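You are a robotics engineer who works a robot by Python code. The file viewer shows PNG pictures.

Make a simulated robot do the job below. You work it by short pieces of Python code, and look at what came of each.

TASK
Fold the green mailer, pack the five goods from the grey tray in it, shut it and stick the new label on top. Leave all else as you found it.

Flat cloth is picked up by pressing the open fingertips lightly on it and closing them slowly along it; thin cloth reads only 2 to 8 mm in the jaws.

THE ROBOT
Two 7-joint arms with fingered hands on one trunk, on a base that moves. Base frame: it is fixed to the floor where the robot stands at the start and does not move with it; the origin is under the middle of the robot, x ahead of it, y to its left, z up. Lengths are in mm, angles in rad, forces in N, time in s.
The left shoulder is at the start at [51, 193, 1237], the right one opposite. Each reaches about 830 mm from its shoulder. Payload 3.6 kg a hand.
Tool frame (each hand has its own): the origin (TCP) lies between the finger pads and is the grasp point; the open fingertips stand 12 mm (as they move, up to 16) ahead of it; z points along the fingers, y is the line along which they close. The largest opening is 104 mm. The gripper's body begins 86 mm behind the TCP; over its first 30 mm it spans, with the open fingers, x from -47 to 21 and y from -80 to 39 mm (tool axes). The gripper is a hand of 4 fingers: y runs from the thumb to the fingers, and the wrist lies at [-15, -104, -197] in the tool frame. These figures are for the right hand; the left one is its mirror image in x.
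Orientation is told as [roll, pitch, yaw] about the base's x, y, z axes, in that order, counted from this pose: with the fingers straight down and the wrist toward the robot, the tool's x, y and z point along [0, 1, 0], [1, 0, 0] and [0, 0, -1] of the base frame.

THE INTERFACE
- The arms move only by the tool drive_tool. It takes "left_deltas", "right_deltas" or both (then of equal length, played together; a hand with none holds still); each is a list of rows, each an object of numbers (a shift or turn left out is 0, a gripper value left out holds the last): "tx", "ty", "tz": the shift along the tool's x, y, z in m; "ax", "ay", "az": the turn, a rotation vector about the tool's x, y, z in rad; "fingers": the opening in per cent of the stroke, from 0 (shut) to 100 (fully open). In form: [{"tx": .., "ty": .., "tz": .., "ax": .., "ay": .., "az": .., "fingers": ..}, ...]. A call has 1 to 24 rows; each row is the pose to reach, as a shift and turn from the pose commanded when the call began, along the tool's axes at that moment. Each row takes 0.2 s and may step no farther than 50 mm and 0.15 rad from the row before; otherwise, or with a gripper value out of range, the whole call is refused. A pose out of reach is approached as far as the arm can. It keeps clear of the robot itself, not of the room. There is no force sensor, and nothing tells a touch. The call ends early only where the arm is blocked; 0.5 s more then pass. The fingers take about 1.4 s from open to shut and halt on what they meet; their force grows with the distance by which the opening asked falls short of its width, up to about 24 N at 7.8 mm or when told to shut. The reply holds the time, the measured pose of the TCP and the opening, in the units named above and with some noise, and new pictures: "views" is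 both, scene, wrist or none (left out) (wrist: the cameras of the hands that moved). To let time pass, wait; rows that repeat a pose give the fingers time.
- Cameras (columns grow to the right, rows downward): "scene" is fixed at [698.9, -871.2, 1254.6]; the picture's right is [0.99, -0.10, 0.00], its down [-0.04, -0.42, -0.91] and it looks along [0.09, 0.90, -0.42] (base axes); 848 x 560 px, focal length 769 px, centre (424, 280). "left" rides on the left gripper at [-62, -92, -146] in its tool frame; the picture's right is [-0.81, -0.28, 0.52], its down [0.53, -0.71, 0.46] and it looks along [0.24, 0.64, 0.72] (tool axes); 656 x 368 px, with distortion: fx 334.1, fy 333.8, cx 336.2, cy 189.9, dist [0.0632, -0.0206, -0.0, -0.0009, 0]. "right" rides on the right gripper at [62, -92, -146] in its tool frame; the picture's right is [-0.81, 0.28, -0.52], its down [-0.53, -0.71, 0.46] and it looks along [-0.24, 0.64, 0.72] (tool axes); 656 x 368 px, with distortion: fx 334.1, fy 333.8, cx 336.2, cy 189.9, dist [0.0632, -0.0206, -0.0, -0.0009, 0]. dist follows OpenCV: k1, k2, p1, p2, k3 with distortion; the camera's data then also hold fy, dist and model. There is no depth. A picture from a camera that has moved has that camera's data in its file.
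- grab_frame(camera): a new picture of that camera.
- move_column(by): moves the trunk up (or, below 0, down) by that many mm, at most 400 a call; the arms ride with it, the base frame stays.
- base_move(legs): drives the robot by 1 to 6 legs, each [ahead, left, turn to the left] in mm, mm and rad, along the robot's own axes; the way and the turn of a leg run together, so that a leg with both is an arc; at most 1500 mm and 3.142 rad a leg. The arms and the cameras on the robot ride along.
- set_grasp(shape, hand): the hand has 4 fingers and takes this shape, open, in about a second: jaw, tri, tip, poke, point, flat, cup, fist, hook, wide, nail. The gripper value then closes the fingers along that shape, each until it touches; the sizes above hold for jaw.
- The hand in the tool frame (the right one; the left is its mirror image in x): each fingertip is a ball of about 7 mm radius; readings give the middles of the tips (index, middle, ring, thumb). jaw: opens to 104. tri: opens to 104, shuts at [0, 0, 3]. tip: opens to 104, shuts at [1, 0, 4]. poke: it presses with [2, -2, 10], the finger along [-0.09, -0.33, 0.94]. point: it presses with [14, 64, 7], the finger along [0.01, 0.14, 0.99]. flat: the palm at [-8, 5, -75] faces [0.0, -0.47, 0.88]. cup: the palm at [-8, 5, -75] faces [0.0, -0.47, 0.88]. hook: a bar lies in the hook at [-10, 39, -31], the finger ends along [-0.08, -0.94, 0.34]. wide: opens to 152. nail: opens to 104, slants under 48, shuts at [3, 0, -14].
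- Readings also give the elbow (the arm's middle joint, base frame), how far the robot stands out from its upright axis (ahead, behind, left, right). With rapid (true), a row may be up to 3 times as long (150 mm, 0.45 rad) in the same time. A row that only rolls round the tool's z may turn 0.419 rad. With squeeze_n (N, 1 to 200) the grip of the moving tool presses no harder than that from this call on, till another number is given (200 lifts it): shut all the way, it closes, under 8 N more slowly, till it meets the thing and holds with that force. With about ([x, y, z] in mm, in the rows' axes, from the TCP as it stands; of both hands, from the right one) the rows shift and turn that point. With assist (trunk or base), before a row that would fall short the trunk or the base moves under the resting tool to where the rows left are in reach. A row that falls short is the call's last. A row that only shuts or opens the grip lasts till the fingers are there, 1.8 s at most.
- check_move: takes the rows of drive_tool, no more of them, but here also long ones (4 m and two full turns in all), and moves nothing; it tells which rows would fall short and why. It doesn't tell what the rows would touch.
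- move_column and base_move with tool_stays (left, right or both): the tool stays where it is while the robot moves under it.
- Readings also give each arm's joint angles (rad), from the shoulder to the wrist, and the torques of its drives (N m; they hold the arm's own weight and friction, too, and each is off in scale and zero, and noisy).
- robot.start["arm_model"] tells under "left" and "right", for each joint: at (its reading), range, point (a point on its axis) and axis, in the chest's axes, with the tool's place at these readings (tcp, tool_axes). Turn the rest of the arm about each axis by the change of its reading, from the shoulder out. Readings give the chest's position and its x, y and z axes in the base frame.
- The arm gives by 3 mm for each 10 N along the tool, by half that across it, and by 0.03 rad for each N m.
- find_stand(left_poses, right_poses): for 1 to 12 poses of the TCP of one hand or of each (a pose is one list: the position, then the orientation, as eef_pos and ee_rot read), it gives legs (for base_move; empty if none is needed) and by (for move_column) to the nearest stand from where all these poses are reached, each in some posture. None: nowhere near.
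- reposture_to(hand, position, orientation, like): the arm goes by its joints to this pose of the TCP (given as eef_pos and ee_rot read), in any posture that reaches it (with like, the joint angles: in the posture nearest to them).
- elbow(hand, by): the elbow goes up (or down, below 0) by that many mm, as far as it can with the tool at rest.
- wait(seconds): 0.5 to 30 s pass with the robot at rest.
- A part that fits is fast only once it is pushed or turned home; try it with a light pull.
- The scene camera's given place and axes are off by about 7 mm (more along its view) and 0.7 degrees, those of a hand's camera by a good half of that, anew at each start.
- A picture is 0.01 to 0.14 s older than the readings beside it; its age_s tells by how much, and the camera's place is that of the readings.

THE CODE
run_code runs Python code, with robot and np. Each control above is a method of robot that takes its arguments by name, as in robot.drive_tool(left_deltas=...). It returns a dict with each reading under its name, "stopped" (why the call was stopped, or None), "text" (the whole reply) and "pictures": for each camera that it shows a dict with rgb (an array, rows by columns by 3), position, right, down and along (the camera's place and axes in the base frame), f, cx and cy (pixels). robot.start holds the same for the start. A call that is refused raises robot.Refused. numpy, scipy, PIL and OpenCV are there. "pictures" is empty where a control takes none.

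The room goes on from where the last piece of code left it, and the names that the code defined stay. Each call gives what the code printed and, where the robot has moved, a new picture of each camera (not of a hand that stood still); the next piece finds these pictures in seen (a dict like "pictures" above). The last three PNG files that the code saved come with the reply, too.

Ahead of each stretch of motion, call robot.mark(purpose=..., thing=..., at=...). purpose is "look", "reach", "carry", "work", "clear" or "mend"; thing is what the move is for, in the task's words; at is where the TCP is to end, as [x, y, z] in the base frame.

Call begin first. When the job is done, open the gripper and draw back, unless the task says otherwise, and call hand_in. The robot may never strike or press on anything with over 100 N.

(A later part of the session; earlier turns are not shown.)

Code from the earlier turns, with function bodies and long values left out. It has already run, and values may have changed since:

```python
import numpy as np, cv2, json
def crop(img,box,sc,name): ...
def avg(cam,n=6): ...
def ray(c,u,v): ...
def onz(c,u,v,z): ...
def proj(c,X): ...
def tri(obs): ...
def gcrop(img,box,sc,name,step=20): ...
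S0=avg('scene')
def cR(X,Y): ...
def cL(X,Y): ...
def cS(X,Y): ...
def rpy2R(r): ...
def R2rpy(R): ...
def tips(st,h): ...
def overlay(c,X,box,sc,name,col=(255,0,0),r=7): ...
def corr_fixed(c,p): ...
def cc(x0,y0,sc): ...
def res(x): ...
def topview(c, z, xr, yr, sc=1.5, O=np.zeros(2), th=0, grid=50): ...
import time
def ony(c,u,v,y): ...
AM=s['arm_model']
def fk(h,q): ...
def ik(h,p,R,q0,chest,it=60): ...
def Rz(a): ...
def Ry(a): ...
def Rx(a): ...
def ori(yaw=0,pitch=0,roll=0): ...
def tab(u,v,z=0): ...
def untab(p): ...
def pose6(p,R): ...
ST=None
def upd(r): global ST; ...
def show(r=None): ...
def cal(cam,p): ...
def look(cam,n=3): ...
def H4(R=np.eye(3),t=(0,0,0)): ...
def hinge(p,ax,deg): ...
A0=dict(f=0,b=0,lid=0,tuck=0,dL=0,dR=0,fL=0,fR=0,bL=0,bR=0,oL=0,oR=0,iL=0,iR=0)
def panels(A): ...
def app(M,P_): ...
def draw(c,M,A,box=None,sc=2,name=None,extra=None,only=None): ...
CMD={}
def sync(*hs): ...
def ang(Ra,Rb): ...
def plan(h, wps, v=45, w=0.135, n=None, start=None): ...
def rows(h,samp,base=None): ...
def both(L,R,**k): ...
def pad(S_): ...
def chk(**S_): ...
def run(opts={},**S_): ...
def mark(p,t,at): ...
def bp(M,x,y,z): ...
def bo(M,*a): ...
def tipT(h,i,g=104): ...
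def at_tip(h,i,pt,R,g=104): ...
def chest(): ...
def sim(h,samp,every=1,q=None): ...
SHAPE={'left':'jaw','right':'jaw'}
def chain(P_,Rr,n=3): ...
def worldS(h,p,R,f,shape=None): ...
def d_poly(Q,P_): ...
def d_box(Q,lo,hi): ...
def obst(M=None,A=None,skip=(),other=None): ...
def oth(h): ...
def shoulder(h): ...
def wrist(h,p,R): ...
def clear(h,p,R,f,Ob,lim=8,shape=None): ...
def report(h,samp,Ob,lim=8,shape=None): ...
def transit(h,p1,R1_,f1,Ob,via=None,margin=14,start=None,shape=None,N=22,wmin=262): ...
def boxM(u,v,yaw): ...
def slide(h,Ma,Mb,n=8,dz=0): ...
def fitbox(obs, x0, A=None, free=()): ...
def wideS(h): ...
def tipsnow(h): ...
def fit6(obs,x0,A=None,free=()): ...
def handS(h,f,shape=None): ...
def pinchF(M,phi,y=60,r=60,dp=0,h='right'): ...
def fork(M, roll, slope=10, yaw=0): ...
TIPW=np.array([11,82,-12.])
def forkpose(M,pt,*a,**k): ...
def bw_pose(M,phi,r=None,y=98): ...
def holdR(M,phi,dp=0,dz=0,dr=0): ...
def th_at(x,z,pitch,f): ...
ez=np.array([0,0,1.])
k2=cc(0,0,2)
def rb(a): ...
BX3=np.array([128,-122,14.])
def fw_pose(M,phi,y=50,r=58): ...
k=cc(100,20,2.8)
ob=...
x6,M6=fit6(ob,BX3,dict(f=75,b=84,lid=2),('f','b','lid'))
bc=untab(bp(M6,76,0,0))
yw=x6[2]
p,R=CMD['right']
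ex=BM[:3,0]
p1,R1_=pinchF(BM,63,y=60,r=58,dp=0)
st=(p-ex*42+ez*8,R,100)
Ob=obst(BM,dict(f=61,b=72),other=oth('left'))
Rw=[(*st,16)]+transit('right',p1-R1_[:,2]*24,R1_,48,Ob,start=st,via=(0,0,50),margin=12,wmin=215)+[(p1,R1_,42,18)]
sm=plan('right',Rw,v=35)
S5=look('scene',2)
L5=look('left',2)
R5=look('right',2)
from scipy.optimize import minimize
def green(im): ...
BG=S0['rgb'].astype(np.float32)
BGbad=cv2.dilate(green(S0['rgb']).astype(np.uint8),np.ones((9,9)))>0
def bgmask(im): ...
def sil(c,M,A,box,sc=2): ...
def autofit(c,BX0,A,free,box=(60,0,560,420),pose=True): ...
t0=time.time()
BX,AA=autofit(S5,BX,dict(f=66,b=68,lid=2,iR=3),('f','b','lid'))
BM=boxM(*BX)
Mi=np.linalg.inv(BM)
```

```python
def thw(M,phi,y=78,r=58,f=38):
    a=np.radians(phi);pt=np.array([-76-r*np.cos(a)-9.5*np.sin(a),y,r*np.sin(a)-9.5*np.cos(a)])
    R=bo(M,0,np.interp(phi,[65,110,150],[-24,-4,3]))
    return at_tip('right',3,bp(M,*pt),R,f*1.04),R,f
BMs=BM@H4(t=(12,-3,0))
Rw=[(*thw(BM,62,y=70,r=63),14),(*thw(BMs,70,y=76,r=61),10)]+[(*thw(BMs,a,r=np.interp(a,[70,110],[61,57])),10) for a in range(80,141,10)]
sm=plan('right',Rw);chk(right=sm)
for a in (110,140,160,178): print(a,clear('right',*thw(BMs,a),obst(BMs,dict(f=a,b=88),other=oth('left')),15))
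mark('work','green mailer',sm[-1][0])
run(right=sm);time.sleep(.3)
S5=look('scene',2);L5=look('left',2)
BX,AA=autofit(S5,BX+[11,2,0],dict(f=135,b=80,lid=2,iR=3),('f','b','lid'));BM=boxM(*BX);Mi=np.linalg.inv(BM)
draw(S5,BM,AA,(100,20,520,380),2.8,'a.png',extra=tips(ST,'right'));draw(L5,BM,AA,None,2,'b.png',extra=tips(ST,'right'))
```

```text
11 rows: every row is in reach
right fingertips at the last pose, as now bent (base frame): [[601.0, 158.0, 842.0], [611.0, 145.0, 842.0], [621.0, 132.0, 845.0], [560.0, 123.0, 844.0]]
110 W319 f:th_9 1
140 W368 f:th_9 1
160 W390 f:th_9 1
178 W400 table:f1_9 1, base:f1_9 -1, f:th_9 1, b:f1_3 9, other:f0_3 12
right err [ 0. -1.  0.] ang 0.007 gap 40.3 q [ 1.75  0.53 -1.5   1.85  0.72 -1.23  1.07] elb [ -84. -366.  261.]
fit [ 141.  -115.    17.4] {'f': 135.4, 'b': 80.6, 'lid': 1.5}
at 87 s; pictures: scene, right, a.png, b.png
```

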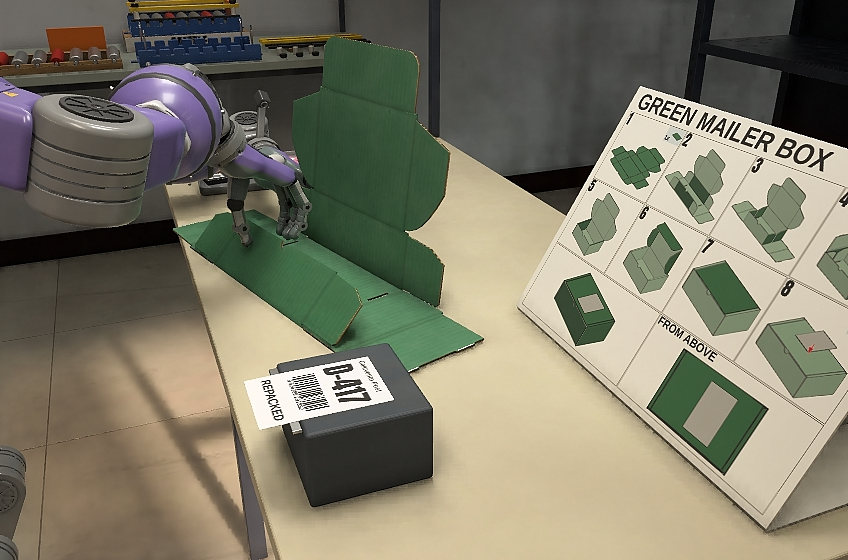

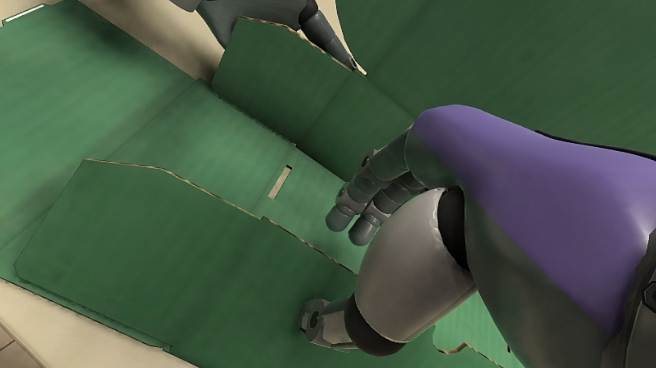

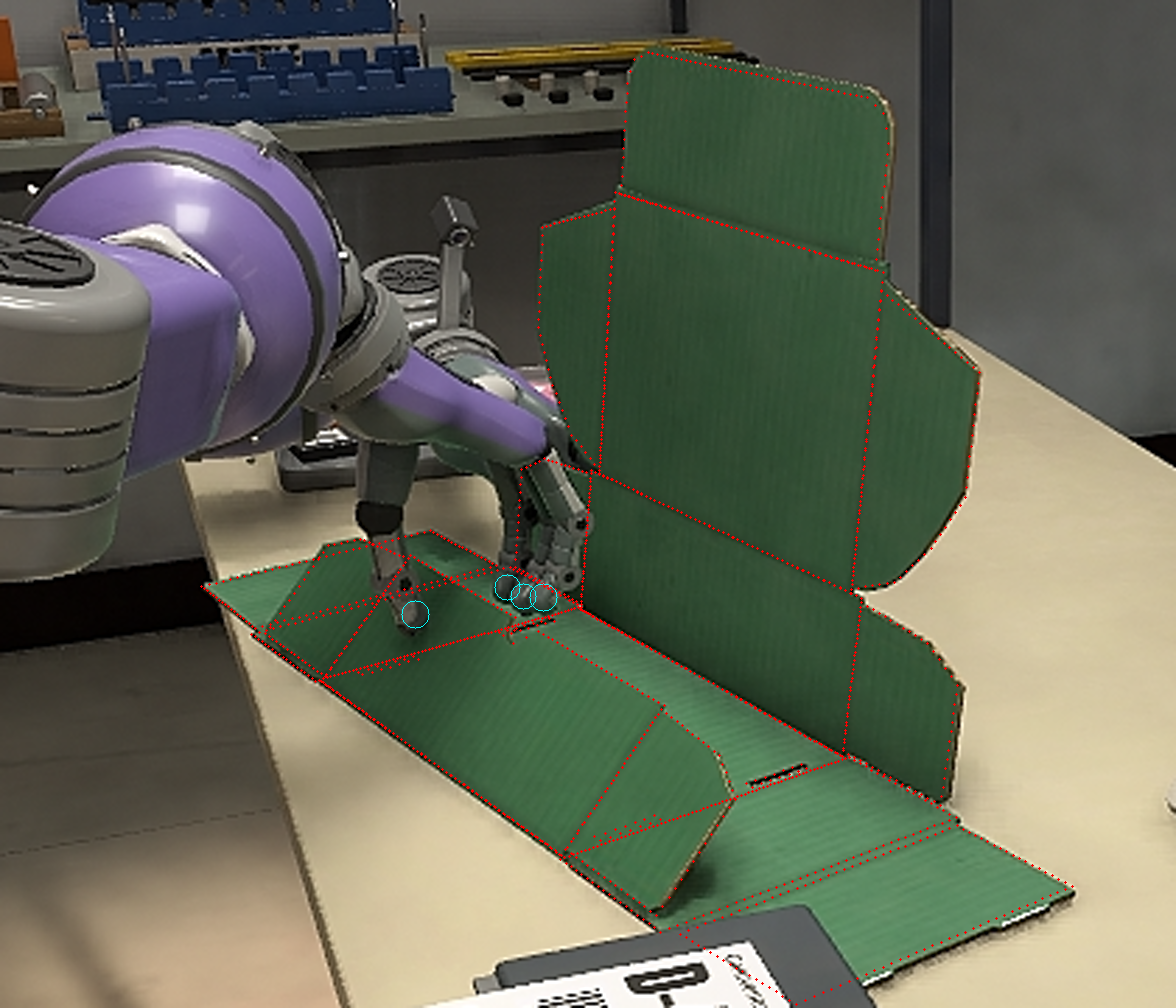

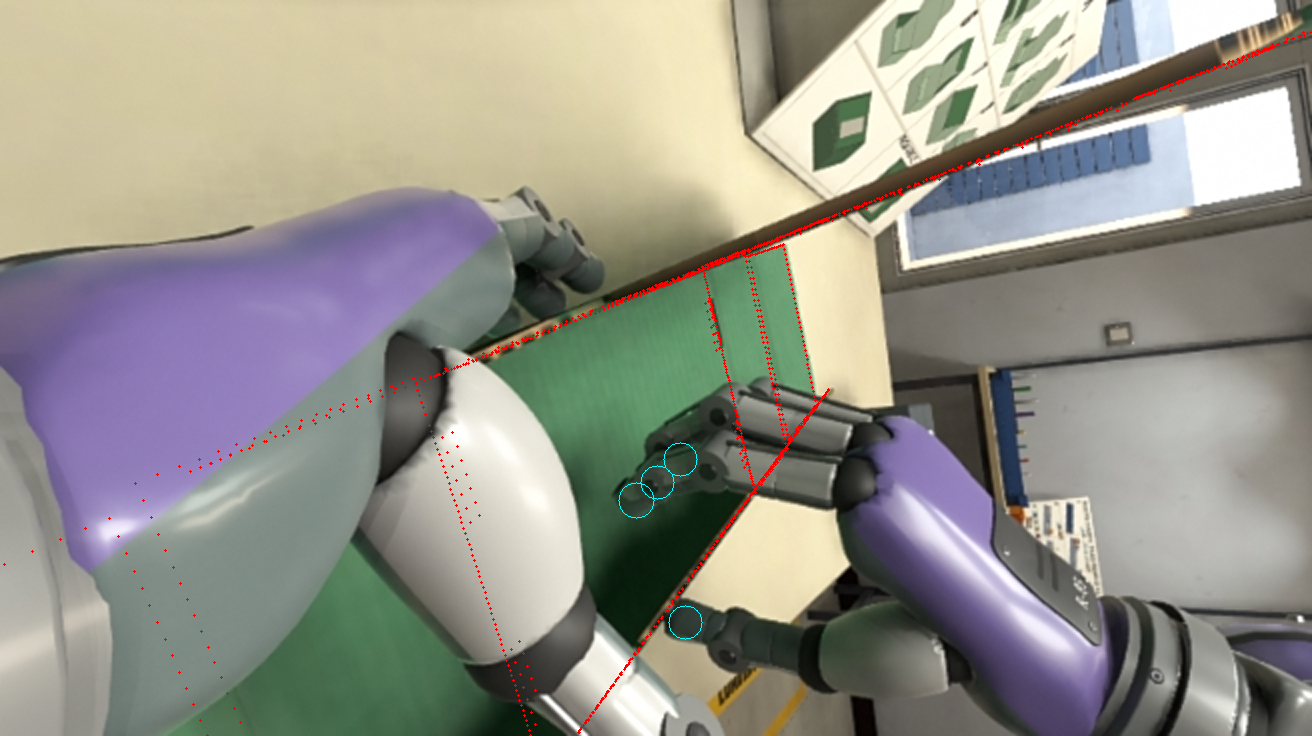

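```python
def thw(M,phi,y=78,r=58,f=38):
    a=np.radians(phi);pt=np.array([-76-r*np.cos(a)-9.5*np.sin(a),y,r*np.sin(a)-9.5*np.cos(a)])
    R=bo(M,0,np.interp(phi,[65,110,140,175],[-24,-4,1,-3]))
    return at_tip('right',3,bp(M,*pt),R,f*1.04),R,f
def zerr(h): return ST[h+'_eef_pos'][2]-CMD[h][0][2]
run(right=plan('right',[(*thw(BM,a,y=76),10) for a in (148,162)]));print(ST['right_joint torques'])
if zerr('right')<5:
    run(right=plan('right',[(*thw(BM,a,y=76),6) for a in (170,177)]));print(ST['right_joint torques'])
S4=look('scene',1);B4,A4=autofit(S4,BX,dict(f=172,b=70,lid=2,iR=3),('f','b'));draw(S4,boxM(*B4),A4,(100,20,520,380),2.8,'b.png',extra=tips(ST,'right'))
run(right=plan('right',[(*thw(BM,a,y=72,r=60),20) for a in (160,140,120,100,85,72)]));time.sleep(.5)
S5=look('scene',2);L5=look('left',2)
BX,AA=autofit(S5,BX,dict(f=82,b=66,lid=2,iR=3),('f','b','lid'));BM=boxM(*BX);Mi=np.linalg.inv(BM)
draw(S5,BM,AA,(100,20,520,380),2.8,'a.png',extra=tips(ST,'right'))
print(clear('right',*CMD['right'],38,obst(BM,AA),20))
```

```text
right err [-2.1 -1.1  9.9] ang 0.014 gap 45.5 q [ 1.73  0.49 -1.49  1.79  0.67 -1.21  1.09] elb [ -82. -354.  254.]
[7.29, -0.16, 2.0, -1.03, -1.17, 0.8, -0.04]
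fit [ 144.3 -112.5   16.8] {'f': 170.3, 'b': 93.6}
right err [-0.1 -0.9 -0. ] ang 0.005 gap 38.5 q [ 1.56  0.74 -1.56  2.31  0.06 -1.32  1.4 ] elb [-133. -424.  227.]
fit [ 137.  -121.2   21.1] {'f': 78.6, 'b': 69.1, 'lid': -0.4}
W241 f:th_9 -2
at 92 s; pictures: scene, right, b.png, a.png
```

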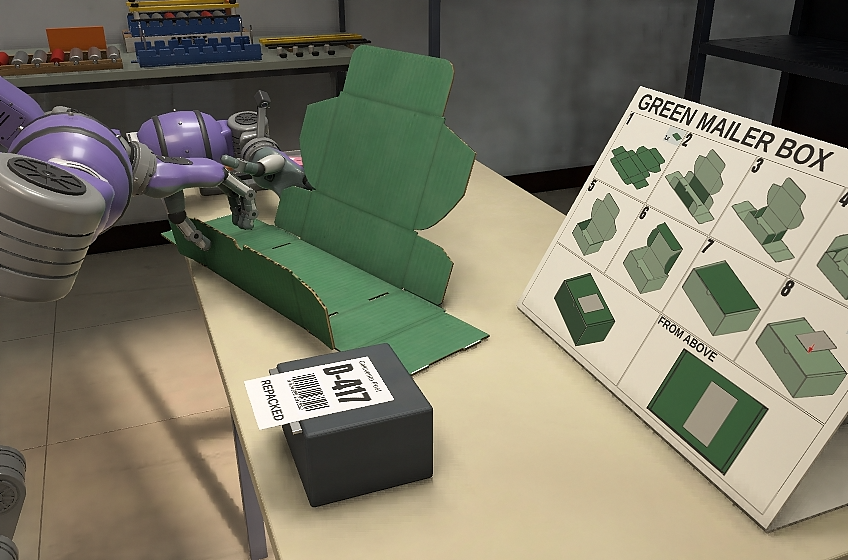

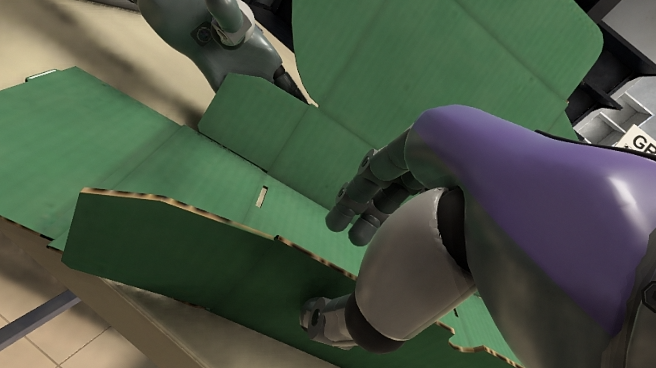

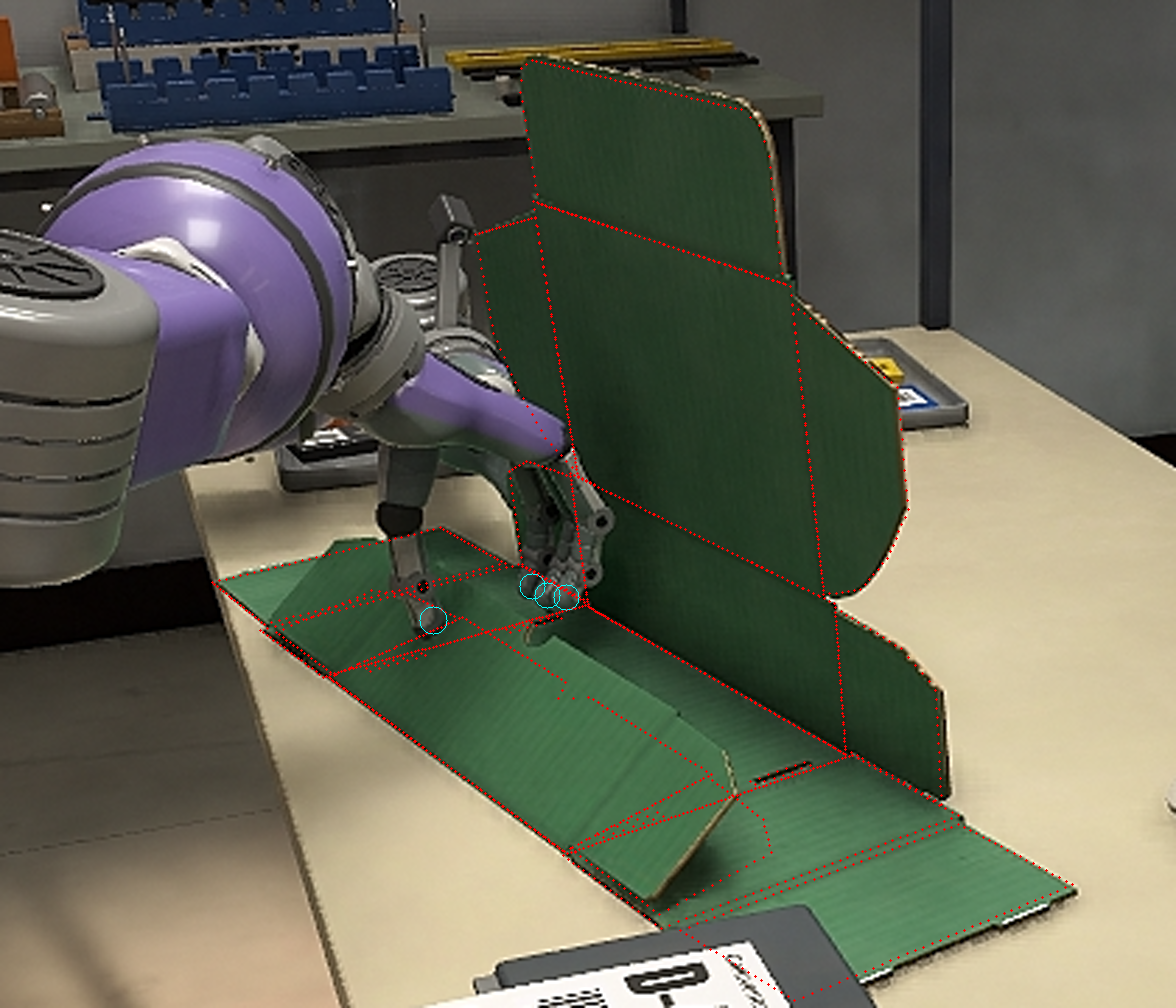

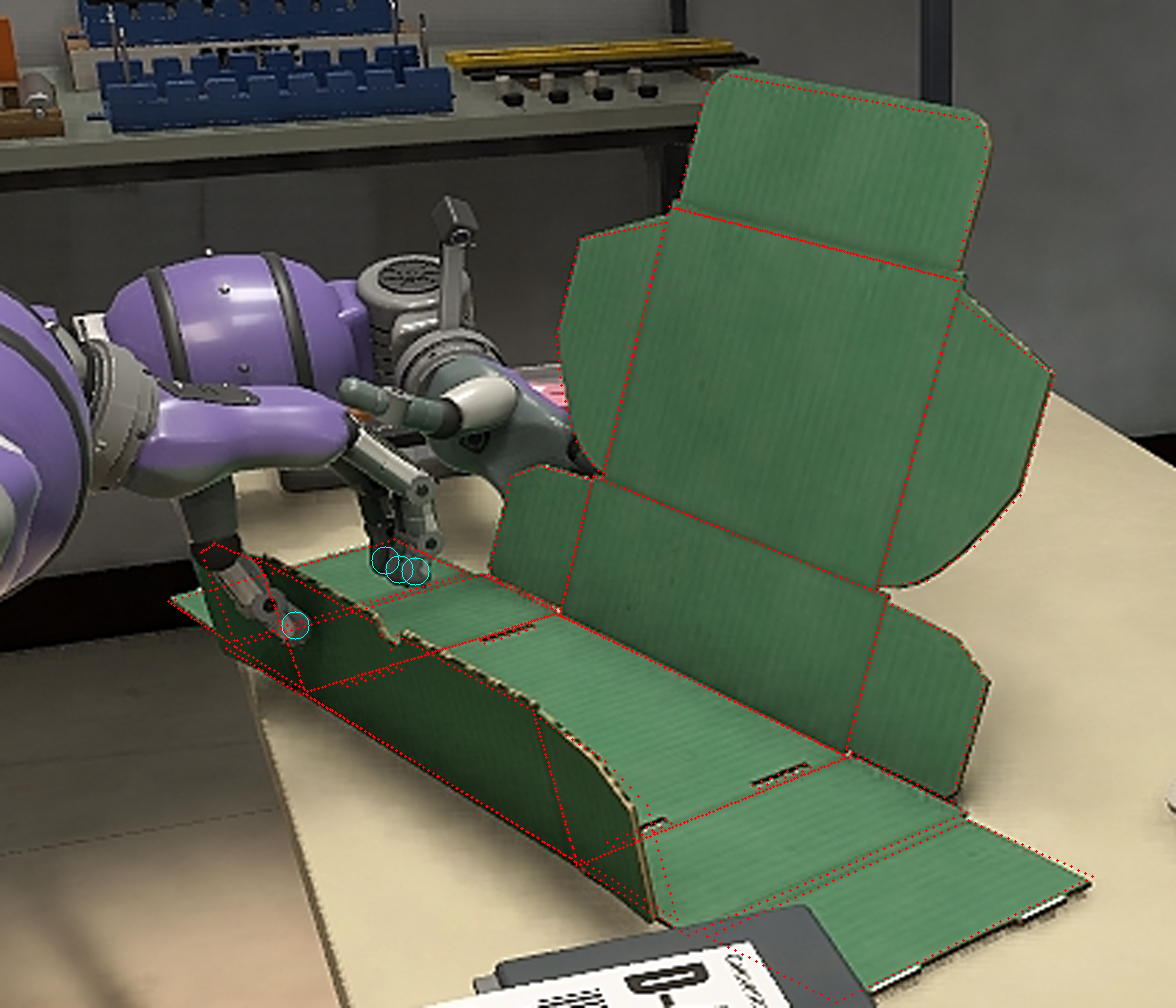

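```python
BX=np.array([137,-123,21.]);BM=boxM(*BX);Mi=np.linalg.inv(BM)
def pinch(M,phi,y,h='right',r=58,dp=-3):
    p,R=pinchF(M,phi,y,r,dp);return p,M[:3,:3]@Rz(4 if h=='right' else -4)@M[:3,:3].T@R,0
pP,RP,_=pinch(BM,85,52,r=56.5)
def earM(M,wall,side,phi):
    # frame of the wall: x along the ear's hinge (outward from the floor), z to the inside
    return M@(hinge((-76,0,0),(0,1,0),phi) if wall=='f' else hinge((76,0,0),(0,-1,0),phi))
def ear_pt(M,wall,side,phi,e,l=54,r=42,d=9):
    a=np.radians(e);sx=-1 if wall=='f' else 1
    return app(earM(M,wall,side,phi),np.array([sx*(76+r),side*(117.5+l*np.cos(a)+d*np.sin(a)),l*np.sin(a)-d*np.cos(a)]))[0]
def lpose(W,roll,slope,yaw=0): R=fork(BM,roll,slope,yaw);return W-R@TIPW,R,100
Lb=[(*lpose(ear_pt(BM,'b',1,68,0,l=30,d=16),20,16,0),25),(*lpose(ear_pt(BM,'b',1,68,0,l=55,d=12),20,16,0),20)]+[(*lpose(ear_pt(BM,'b',1,70,e),18,18,np.interp(e,[0,130],[0,8])),12) for e in range(10,131,15)]
RH=worldS('right',pP,RP,0)
for e,wp in zip([0,0]+list(range(10,131,15)),Lb): print(e,clear('left',*wp[:3],obst(BM,dict(f=85,b=70,bL=e),other=RH),10))
Lf=[(*lpose(ear_pt(BM,'f',1,85,e),6,20,np.interp(e,[0,130],[14,4])),12) for e in range(-5,131,15)]
for e,wp in zip(range(-5,131,15),Lf): print(e,clear('left',*wp[:3],obst(BM,dict(f=85,b=65,bL=65,fL=max(e,0)),other=RH),10))
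```

```text
0 W503 bL:f2_9 9
0 W500 bL:f2_9 5
10 W479 bL:f0_9 1
25 W460 bL:f0_9 -0
40 W442 bL:f0_9 -1
55 W426 bL:f0_9 -2
70 W413 bL:f0_9 -2
85 W404 bL:f0_9 -2
100 W398 bL:f0_9 -2
115 W397 bL:f0_9 -2
130 W400 bL:f0_9 -2
-5 W270 fL:f0_6 -6
10 W281 fL:f0_7 -8
25 W295 fL:f0_9 -5
40 W308 fL:f0_9 -6
55 W320 fL:f0_9 -5
70 W330 fL:f0_9 -5
85 W339 fL:f0_9 -4
100 W346 fL:f0_9 -3
115 W350 fL:f0_9 -1
130 W352 fL:f0_9 0
at 92 s; pictures: none, as the robot has not moved
```

```python
print(BX,A0)
S=look('scene',4);Lw=look('left',3);Rw=look('right',3)
from PIL import Image
Image.fromarray(S['rgb']).resize((1696,1120)).save('s.png')
Image.fromarray(Lw['rgb']).resize((1312,736)).save('l.png')
Image.fromarray(Rw['rgb']).resize((1312,736)).save('r.png')
print(ST['text'])
```

```text
[ 137. -123.   21.] {'f': 0, 'b': 0, 'lid': 0, 'tuck': 0, 'dL': 0, 'dR': 0, 'fL': 0, 'fR': 0, 'bL': 0, 'bR': 0, 'oL': 0, 'oR': 0, 'iL': 0, 'iR': 0}
time: 92.1
left_eef_pos: [589.8, 209.6, 883.4]
left_ee_rot: [-1.635, 0.486, -0.242]
left_finger_gap: 152.1
left_shape: wide
left_fingertips: [[-6.3, 82.0, -13.5], [10.6, 83.2, -14.6], [27.7, 82.7, -16.3], [0.3, -83.3, -15.8]]
left_joint angles: [1.148, 0.23, -0.098, 0.99, 1.574, -1.534, 0.49]
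left_joint torques: [14.78, 1.52, 1.92, 3.92, 1.12, 0.03, -0.1]
left_elbow: [260.0, 329.6, 923.2]
right_eef_pos: [526.7, 102.7, 867.1]
right_ee_rot: [-0.004, -0.366, 0.579]
right_finger_gap: 38.5
right_shape: jaw
right_fingertips: [[5.8, 27.0, 3.9], [-10.4, 26.5, 3.6], [-26.6, 28.3, 0.1], [0.6, -27.7, 3.1]]
right_joint angles: [1.56, 0.738, -1.562, 2.314, 0.063, -1.321, 1.396]
right_joint torques: [9.81, 0.94, 7.19, 5.7, -1.02, 0.34, -0.03]
right_elbow: [452.2, -284.8, 1026.3]
right joints allow a turn about the tool's z of: [0.873, -1.396]
trunk travel left (down, up): [-385.0, 152.0]
robot x, y, heading: [64.5, 1.0, 0.274]
stands out: [657.0, 263.0, 351.0, 442.0]
chest position: [119.6, 18.0, 1160.7]
chest axes: [[0.8386, 0.235, -0.4915], [-0.2698, 0.9629, -0.0001], [0.4732, 0.1327, 0.8709]]
at 92 s; pictures: s.png, l.png, r.png
```

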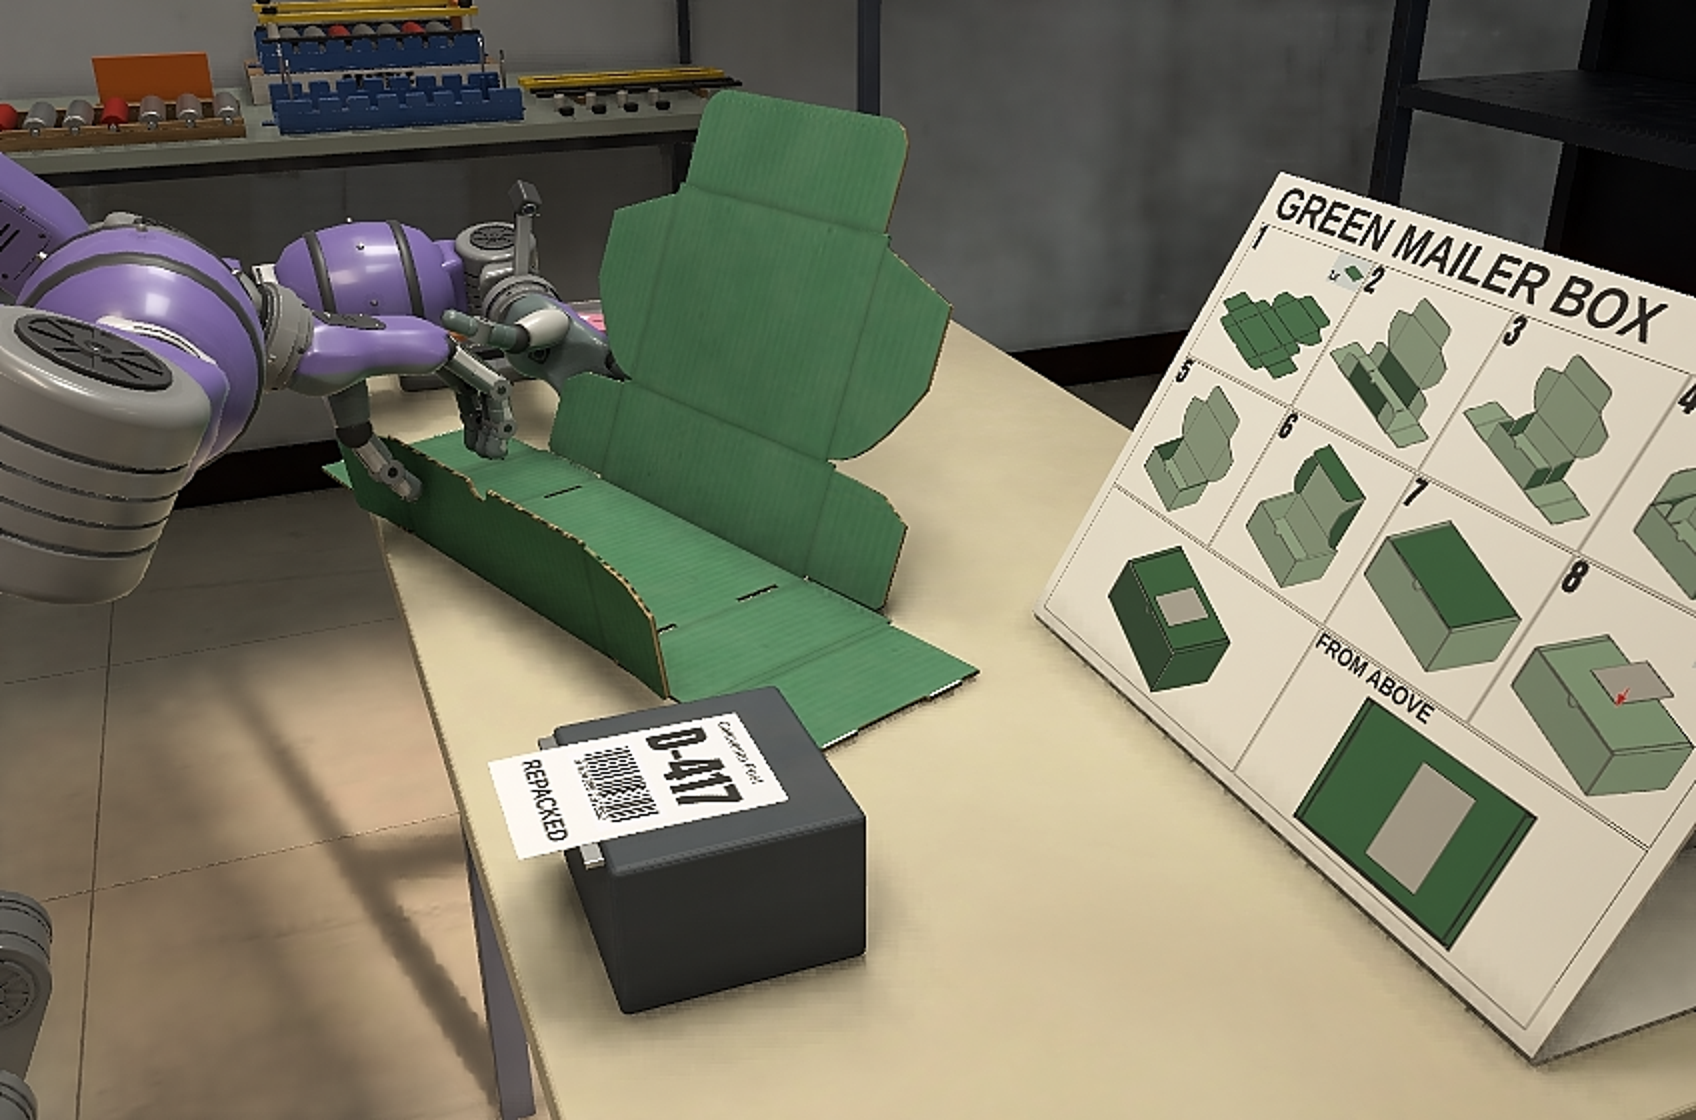

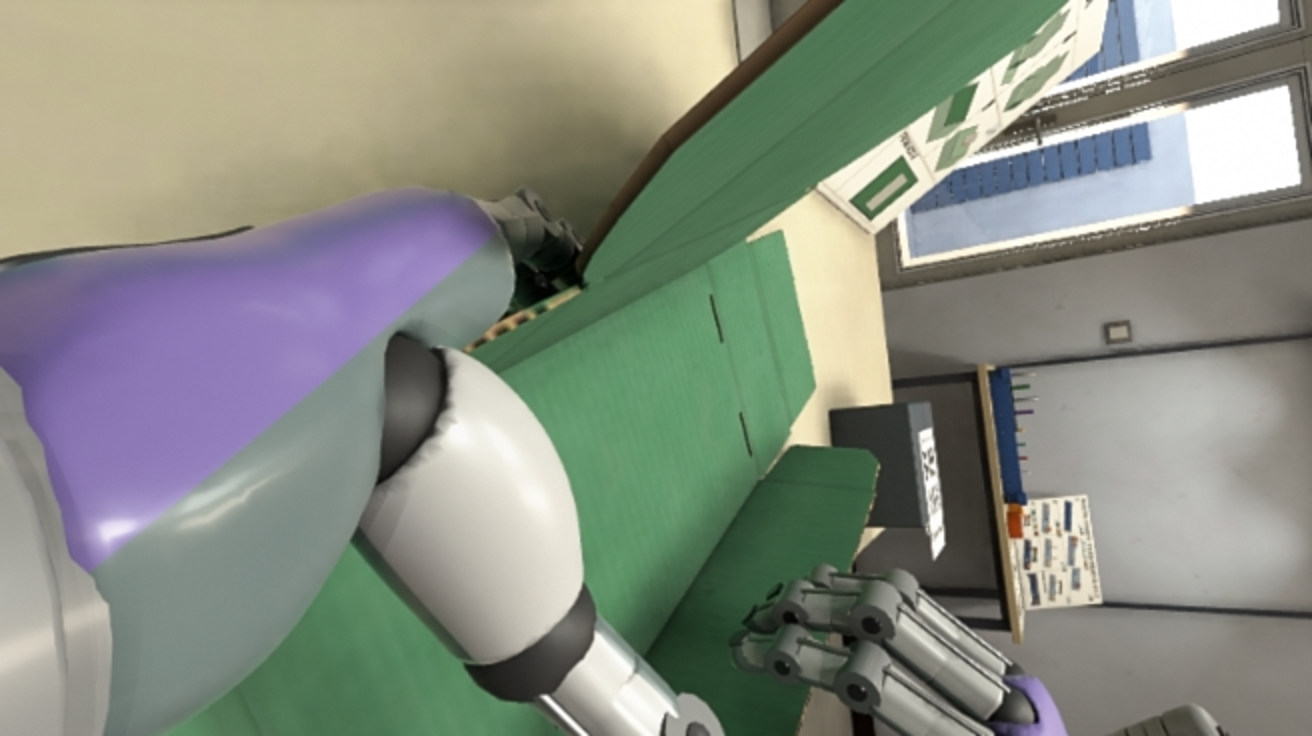

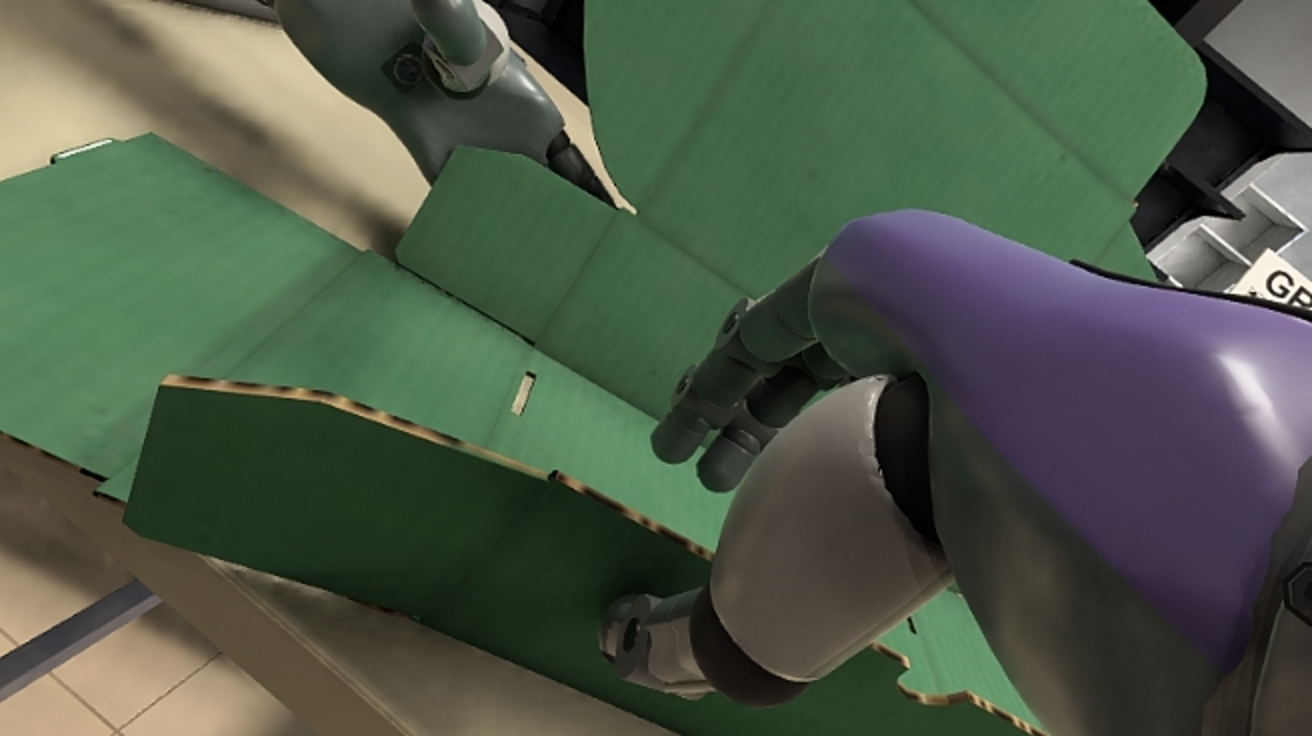

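```python
print(untab(pP),R2rpy(RP))
Mi=np.linalg.inv(BM)
def tb(h,p,R,f,shape=None):
    shape=shape or SHAPE[h]
    if shape=='wide':
        T=np.array([[6,82,-13.5],[-11,83,-14.5],[-28,82.7,-16],[0,-83,-15.8]]);
        if h=='left':T[:,0]*=-1
    else: T=np.array([tipT(h,i,f*1.04) for i in range(4)])
    return app(Mi,T@R.T+p).round()
for nm,L in (('Lb',Lb),('Lf',Lf)):
    print(nm)
    for w in L: print(app(Mi,w[0]).round(),np.round(R2rpy(w[1]),2),w[2:],tb('left',*w[:3]).tolist())
print('now',tb('left',*CMD['left'],100).tolist())
print(TIPW)
```

```text
[  42.81552461 -103.45449309   57.58500044] [ 5.55111512e-17 -1.39626340e-01  7.12094335e-01]
Lb
[[ 44. 181.  78.]] [-1.58  0.44 -0.02] (100, 25) [[113.0, 144.0, 48.0], [109.0, 149.0, 33.0], [104.0, 155.0, 17.0], [-5.0, 239.0, 114.0]]
[[ 41. 206.  80.]] [-1.58  0.44 -0.02] (100, 20) [[110.0, 169.0, 50.0], [105.0, 174.0, 34.0], [100.0, 180.0, 19.0], [-9.0, 264.0, 115.0]]
[[ 26. 204.  84.]] [-1.52  0.44  0.01] (100, 12) [[96.0, 168.0, 55.0], [92.0, 174.0, 39.0], [88.0, 180.0, 24.0], [-25.0, 261.0, 120.0]]
[[ 12. 201.  89.]] [-1.52  0.44  0.02] (100, 12) [[83.0, 167.0, 60.0], [79.0, 172.0, 44.0], [74.0, 178.0, 29.0], [-39.0, 257.0, 125.0]]
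[[ -0. 194.  93.]] [-1.52  0.44  0.04] (100, 12) [[71.0, 161.0, 64.0], [66.0, 166.0, 49.0], [62.0, 172.0, 33.0], [-53.0, 249.0, 129.0]]
[[-11. 184.  97.]] [-1.52  0.44  0.05] (100, 12) [[60.0, 152.0, 68.0], [56.0, 157.0, 53.0], [51.0, 163.0, 37.0], [-65.0, 239.0, 133.0]]
[[-20. 172. 100.]] [-1.52  0.44  0.07] (100, 12) [[52.0, 141.0, 71.0], [48.0, 146.0, 55.0], [43.0, 152.0, 40.0], [-74.0, 225.0, 136.0]]
[[-25. 157. 102.]] [-1.52  0.44  0.09] (100, 12) [[47.0, 128.0, 73.0], [43.0, 133.0, 57.0], [38.0, 139.0, 42.0], [-81.0, 210.0, 138.0]]
[[-27. 142. 102.]] [-1.52  0.44  0.1 ] (100, 12) [[45.0, 114.0, 74.0], [41.0, 119.0, 58.0], [36.0, 124.0, 43.0], [-84.0, 194.0, 138.0]]
[[-26. 127. 102.]] [-1.52  0.44  0.12] (100, 12) [[47.0, 100.0, 73.0], [43.0, 105.0, 57.0], [38.0, 110.0, 42.0], [-83.0, 178.0, 138.0]]
[[-21. 113. 100.]] [-1.52  0.44  0.14] (100, 12) [[53.0, 87.0, 71.0], [48.0, 91.0, 55.0], [43.0, 97.0, 40.0], [-79.0, 163.0, 136.0]]
Lf
[[-168.  188.   73.]] [-1.36  0.3   0.23] (100, 12) [[-89.0, 167.0, 57.0], [-91.0, 172.0, 41.0], [-94.0, 179.0, 25.0], [-234.0, 234.0, 101.0]]
[[-154.  191.   74.]] [-1.36  0.3   0.22] (100, 12) [[-75.0, 168.0, 58.0], [-77.0, 174.0, 42.0], [-80.0, 181.0, 27.0], [-219.0, 237.0, 102.0]]
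[[-139.  190.   75.]] [-1.36  0.3   0.2 ] (100, 12) [[-61.0, 166.0, 59.0], [-63.0, 172.0, 43.0], [-65.0, 179.0, 28.0], [-203.0, 238.0, 103.0]]
[[-126.  186.   77.]] [-1.36  0.3   0.18] (100, 12) [[-48.0, 161.0, 60.0], [-50.0, 166.0, 44.0], [-52.0, 173.0, 29.0], [-189.0, 235.0, 104.0]]
[[-114.  179.   78.]] [-1.36  0.3   0.16] (100, 12) [[-37.0, 152.0, 61.0], [-39.0, 157.0, 45.0], [-41.0, 164.0, 30.0], [-176.0, 229.0, 105.0]]
[[-105.  169.   78.]] [-1.36  0.3   0.14] (100, 12) [[-29.0, 140.0, 62.0], [-30.0, 146.0, 46.0], [-32.0, 153.0, 31.0], [-166.0, 221.0, 106.0]]
[[-99. 157.  79.]] [-1.36  0.3   0.11] (100, 12) [[-24.0, 127.0, 63.0], [-25.0, 133.0, 47.0], [-27.0, 140.0, 31.0], [-159.0, 210.0, 106.0]]
[[-97. 145.  79.]] [-1.36  0.3   0.09] (100, 12) [[-22.0, 113.0, 63.0], [-23.0, 118.0, 47.0], [-25.0, 125.0, 31.0], [-156.0, 198.0, 107.0]]
[[-99. 132.  79.]] [-1.36  0.3   0.07] (100, 12) [[-24.0, 98.0, 63.0], [-25.0, 104.0, 47.0], [-27.0, 111.0, 31.0], [-156.0, 187.0, 106.0]]
[[-104.  120.   78.]] [-1.36  0.3   0.05] (100, 12) [[-30.0, 85.0, 62.0], [-30.0, 91.0, 46.0], [-32.0, 98.0, 31.0], [-160.0, 176.0, 106.0]]
now [[107.0, 83.0, 50.0], [103.0, 88.0, 35.0], [98.0, 95.0, 20.0], [14.0, 199.0, 122.0]]
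[ 11.  82. -12.]
at 92 s; pictures: none, as the robot has not moved
```

```python
def pushang(h,p,R,f,M,A,key,lo=-20,hi=170,shape=None,pan=None):
    # largest angle of crease `key` at which its panel still touches the hand
    Q,r,lab=worldS(h,p,R,f,shape);best=None
    for e in np.arange(hi,lo,-1.):
        for n in (pan or [key]):
            P_=panels({**A,key:e})[n]
            if n=='f':P_=P_[[0,1,2,6]]
            d=d_poly(Q,app(M,P_))-r
            if d.min()<1.5: return e,lab[d.argmin()]
    return None
A=dict(f=85,b=67)
for w in Lb: print(pushang('left',*w[:3],BM,A,'bL',hi=150),clear('left',*w[:3],obst(BM,A,skip=('bL',),other=worldS('right',pP,RP,0)),8))
for w in Lf: print(pushang('left',*w[:3],BM,A,'fL',hi=150),clear('left',*w[:3],obst(BM,{**A,'bL':65},skip=('fL',),other=worldS('right',pP,RP,0)),8))
print(AM['left']['range'],AM['right']['range'])
```

```text
(np.float64(-9.0), 'f2_9') W503 
(np.float64(-2.0), 'f2_9') W500 
(np.float64(14.0), 'f0_9') W479 
(np.float64(29.0), 'f0_9') W460 
(np.float64(45.0), 'f0_9') W442 
(np.float64(60.0), 'f0_9') W426 
(np.float64(74.0), 'f0_9') W413 
(np.float64(89.0), 'f0_9') W404 
(np.float64(103.0), 'f0_9') W398 
(np.float64(117.0), 'f0_9') W397 
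(np.float64(131.0), 'f0_9') W400 
(np.float64(6.0), 'f0_6') W270 
(np.float64(18.0), 'f0_6') W281 
(np.float64(32.0), 'f0_9') W295 
(np.float64(47.0), 'f0_9') W308 
(np.float64(62.0), 'f0_9') W320 
(np.float64(76.0), 'f0_9') W330 
(np.float64(90.0), 'f0_9') W339 
(np.float64(104.0), 'f0_9') W346 
(np.float64(117.0), 'f0_9') W350 
(np.float64(131.0), 'f0_9') W352 
[[-1.15192, 2.96706], [-0.40143, 2.56563], [-2.56563, 2.56563], [0.03491, 2.51327], [-2.86234, 2.86234], [-2.00713, 2.00713], [-3.00197, 3.00197]] [[-1.15192, 2.96706], [-0.40143, 2.56563], [-2.56563, 2.56563], [0.03491, 2.51327], [-2.86234, 2.86234], [-2.00713, 2.00713], [-3.00197, 3.00197]]
at 92 s; pictures: none, as the robot has not moved
```

```python
mark('work','mailer: hold the front wall, fold the back-left ear in',Lb[-1][0])
Rp=plan('right',[(pP,RP,0)],n=5)
Lp=[(*CMD['left'],100)]*3+plan('left',Lb,v=25)
print(len(Lp))
run(left=Lp,right=Rp)
S=look('scene',3);Rw=look('right',3)
A=dict(f=85,b=68,bL=128)
draw(S,BM,A,(100,30,500,400),3,'s.png');draw(Rw,BM,A,(0,0,656,368),2,'r.png')
print(ST['text'])
```

```text
18
left err [-0.9 -1.6 -1.8] ang 0.003 gap 151.5 q [ 0.7   0.21 -0.08  1.79  1.28 -1.19  0.91] elb [-267.  214.   55.]
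right err [ 1.  -2.1 -0. ] ang 0.006 gap 0.3 q [ 1.7   0.86 -1.57  2.25  0.48 -1.11  1.17] elb [-144. -452.  269.]
time: 96.1
left_eef_pos: [545.5, 153.7, 898.9]
left_ee_rot: [-1.521, 0.439, 0.133]
left_finger_gap: 151.5
left_shape: wide
left_fingertips: [[-6.3, 82.0, -13.5], [11.0, 83.3, -12.7], [28.0, 84.6, -17.2], [0.3, -83.3, -15.8]]
left_joint angles: [0.7, 0.213, -0.079, 1.794, 1.285, -1.187, 0.911]
left_joint torques: [9.1, 0.93, 1.32, 4.04, 0.76, 0.44, -0.09]
left_elbow: [149.6, 292.2, 854.8]
right_eef_pos: [535.9, 69.4, 857.2]
right_ee_rot: [-0.001, -0.144, 0.709]
right_finger_gap: 0.3
right_shape: jaw
right_fingertips: [[6.8, 5.8, 4.2], [-10.8, 3.3, 2.7], [-26.9, -0.1, -0.5], [1.8, -7.4, 2.4]]
right_joint angles: [1.7, 0.857, -1.569, 2.251, 0.48, -1.108, 1.168]
right_joint torques: [10.06, 0.34, 8.11, 5.6, -0.72, 0.78, -0.07]
right_elbow: [449.4, -314.8, 1068.4]
left joints allow a turn about the tool's z of: [2.094, -2.269]
right joints allow a turn about the tool's z of: [1.92, -4.014]
trunk travel left (down, up): [-385.0, 152.0]
robot x, y, heading: [64.5, 1.0, 0.274]
stands out: [593.0, 263.0, 327.0, 471.0]
chest position: [119.6, 17.8, 1160.7]
chest axes: [[0.8386, 0.235, -0.4914], [-0.2698, 0.9629, 0.0001], [0.4732, 0.1325, 0.8709]]
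at 96 s; pictures: scene, right, left, s.png, r.png
```

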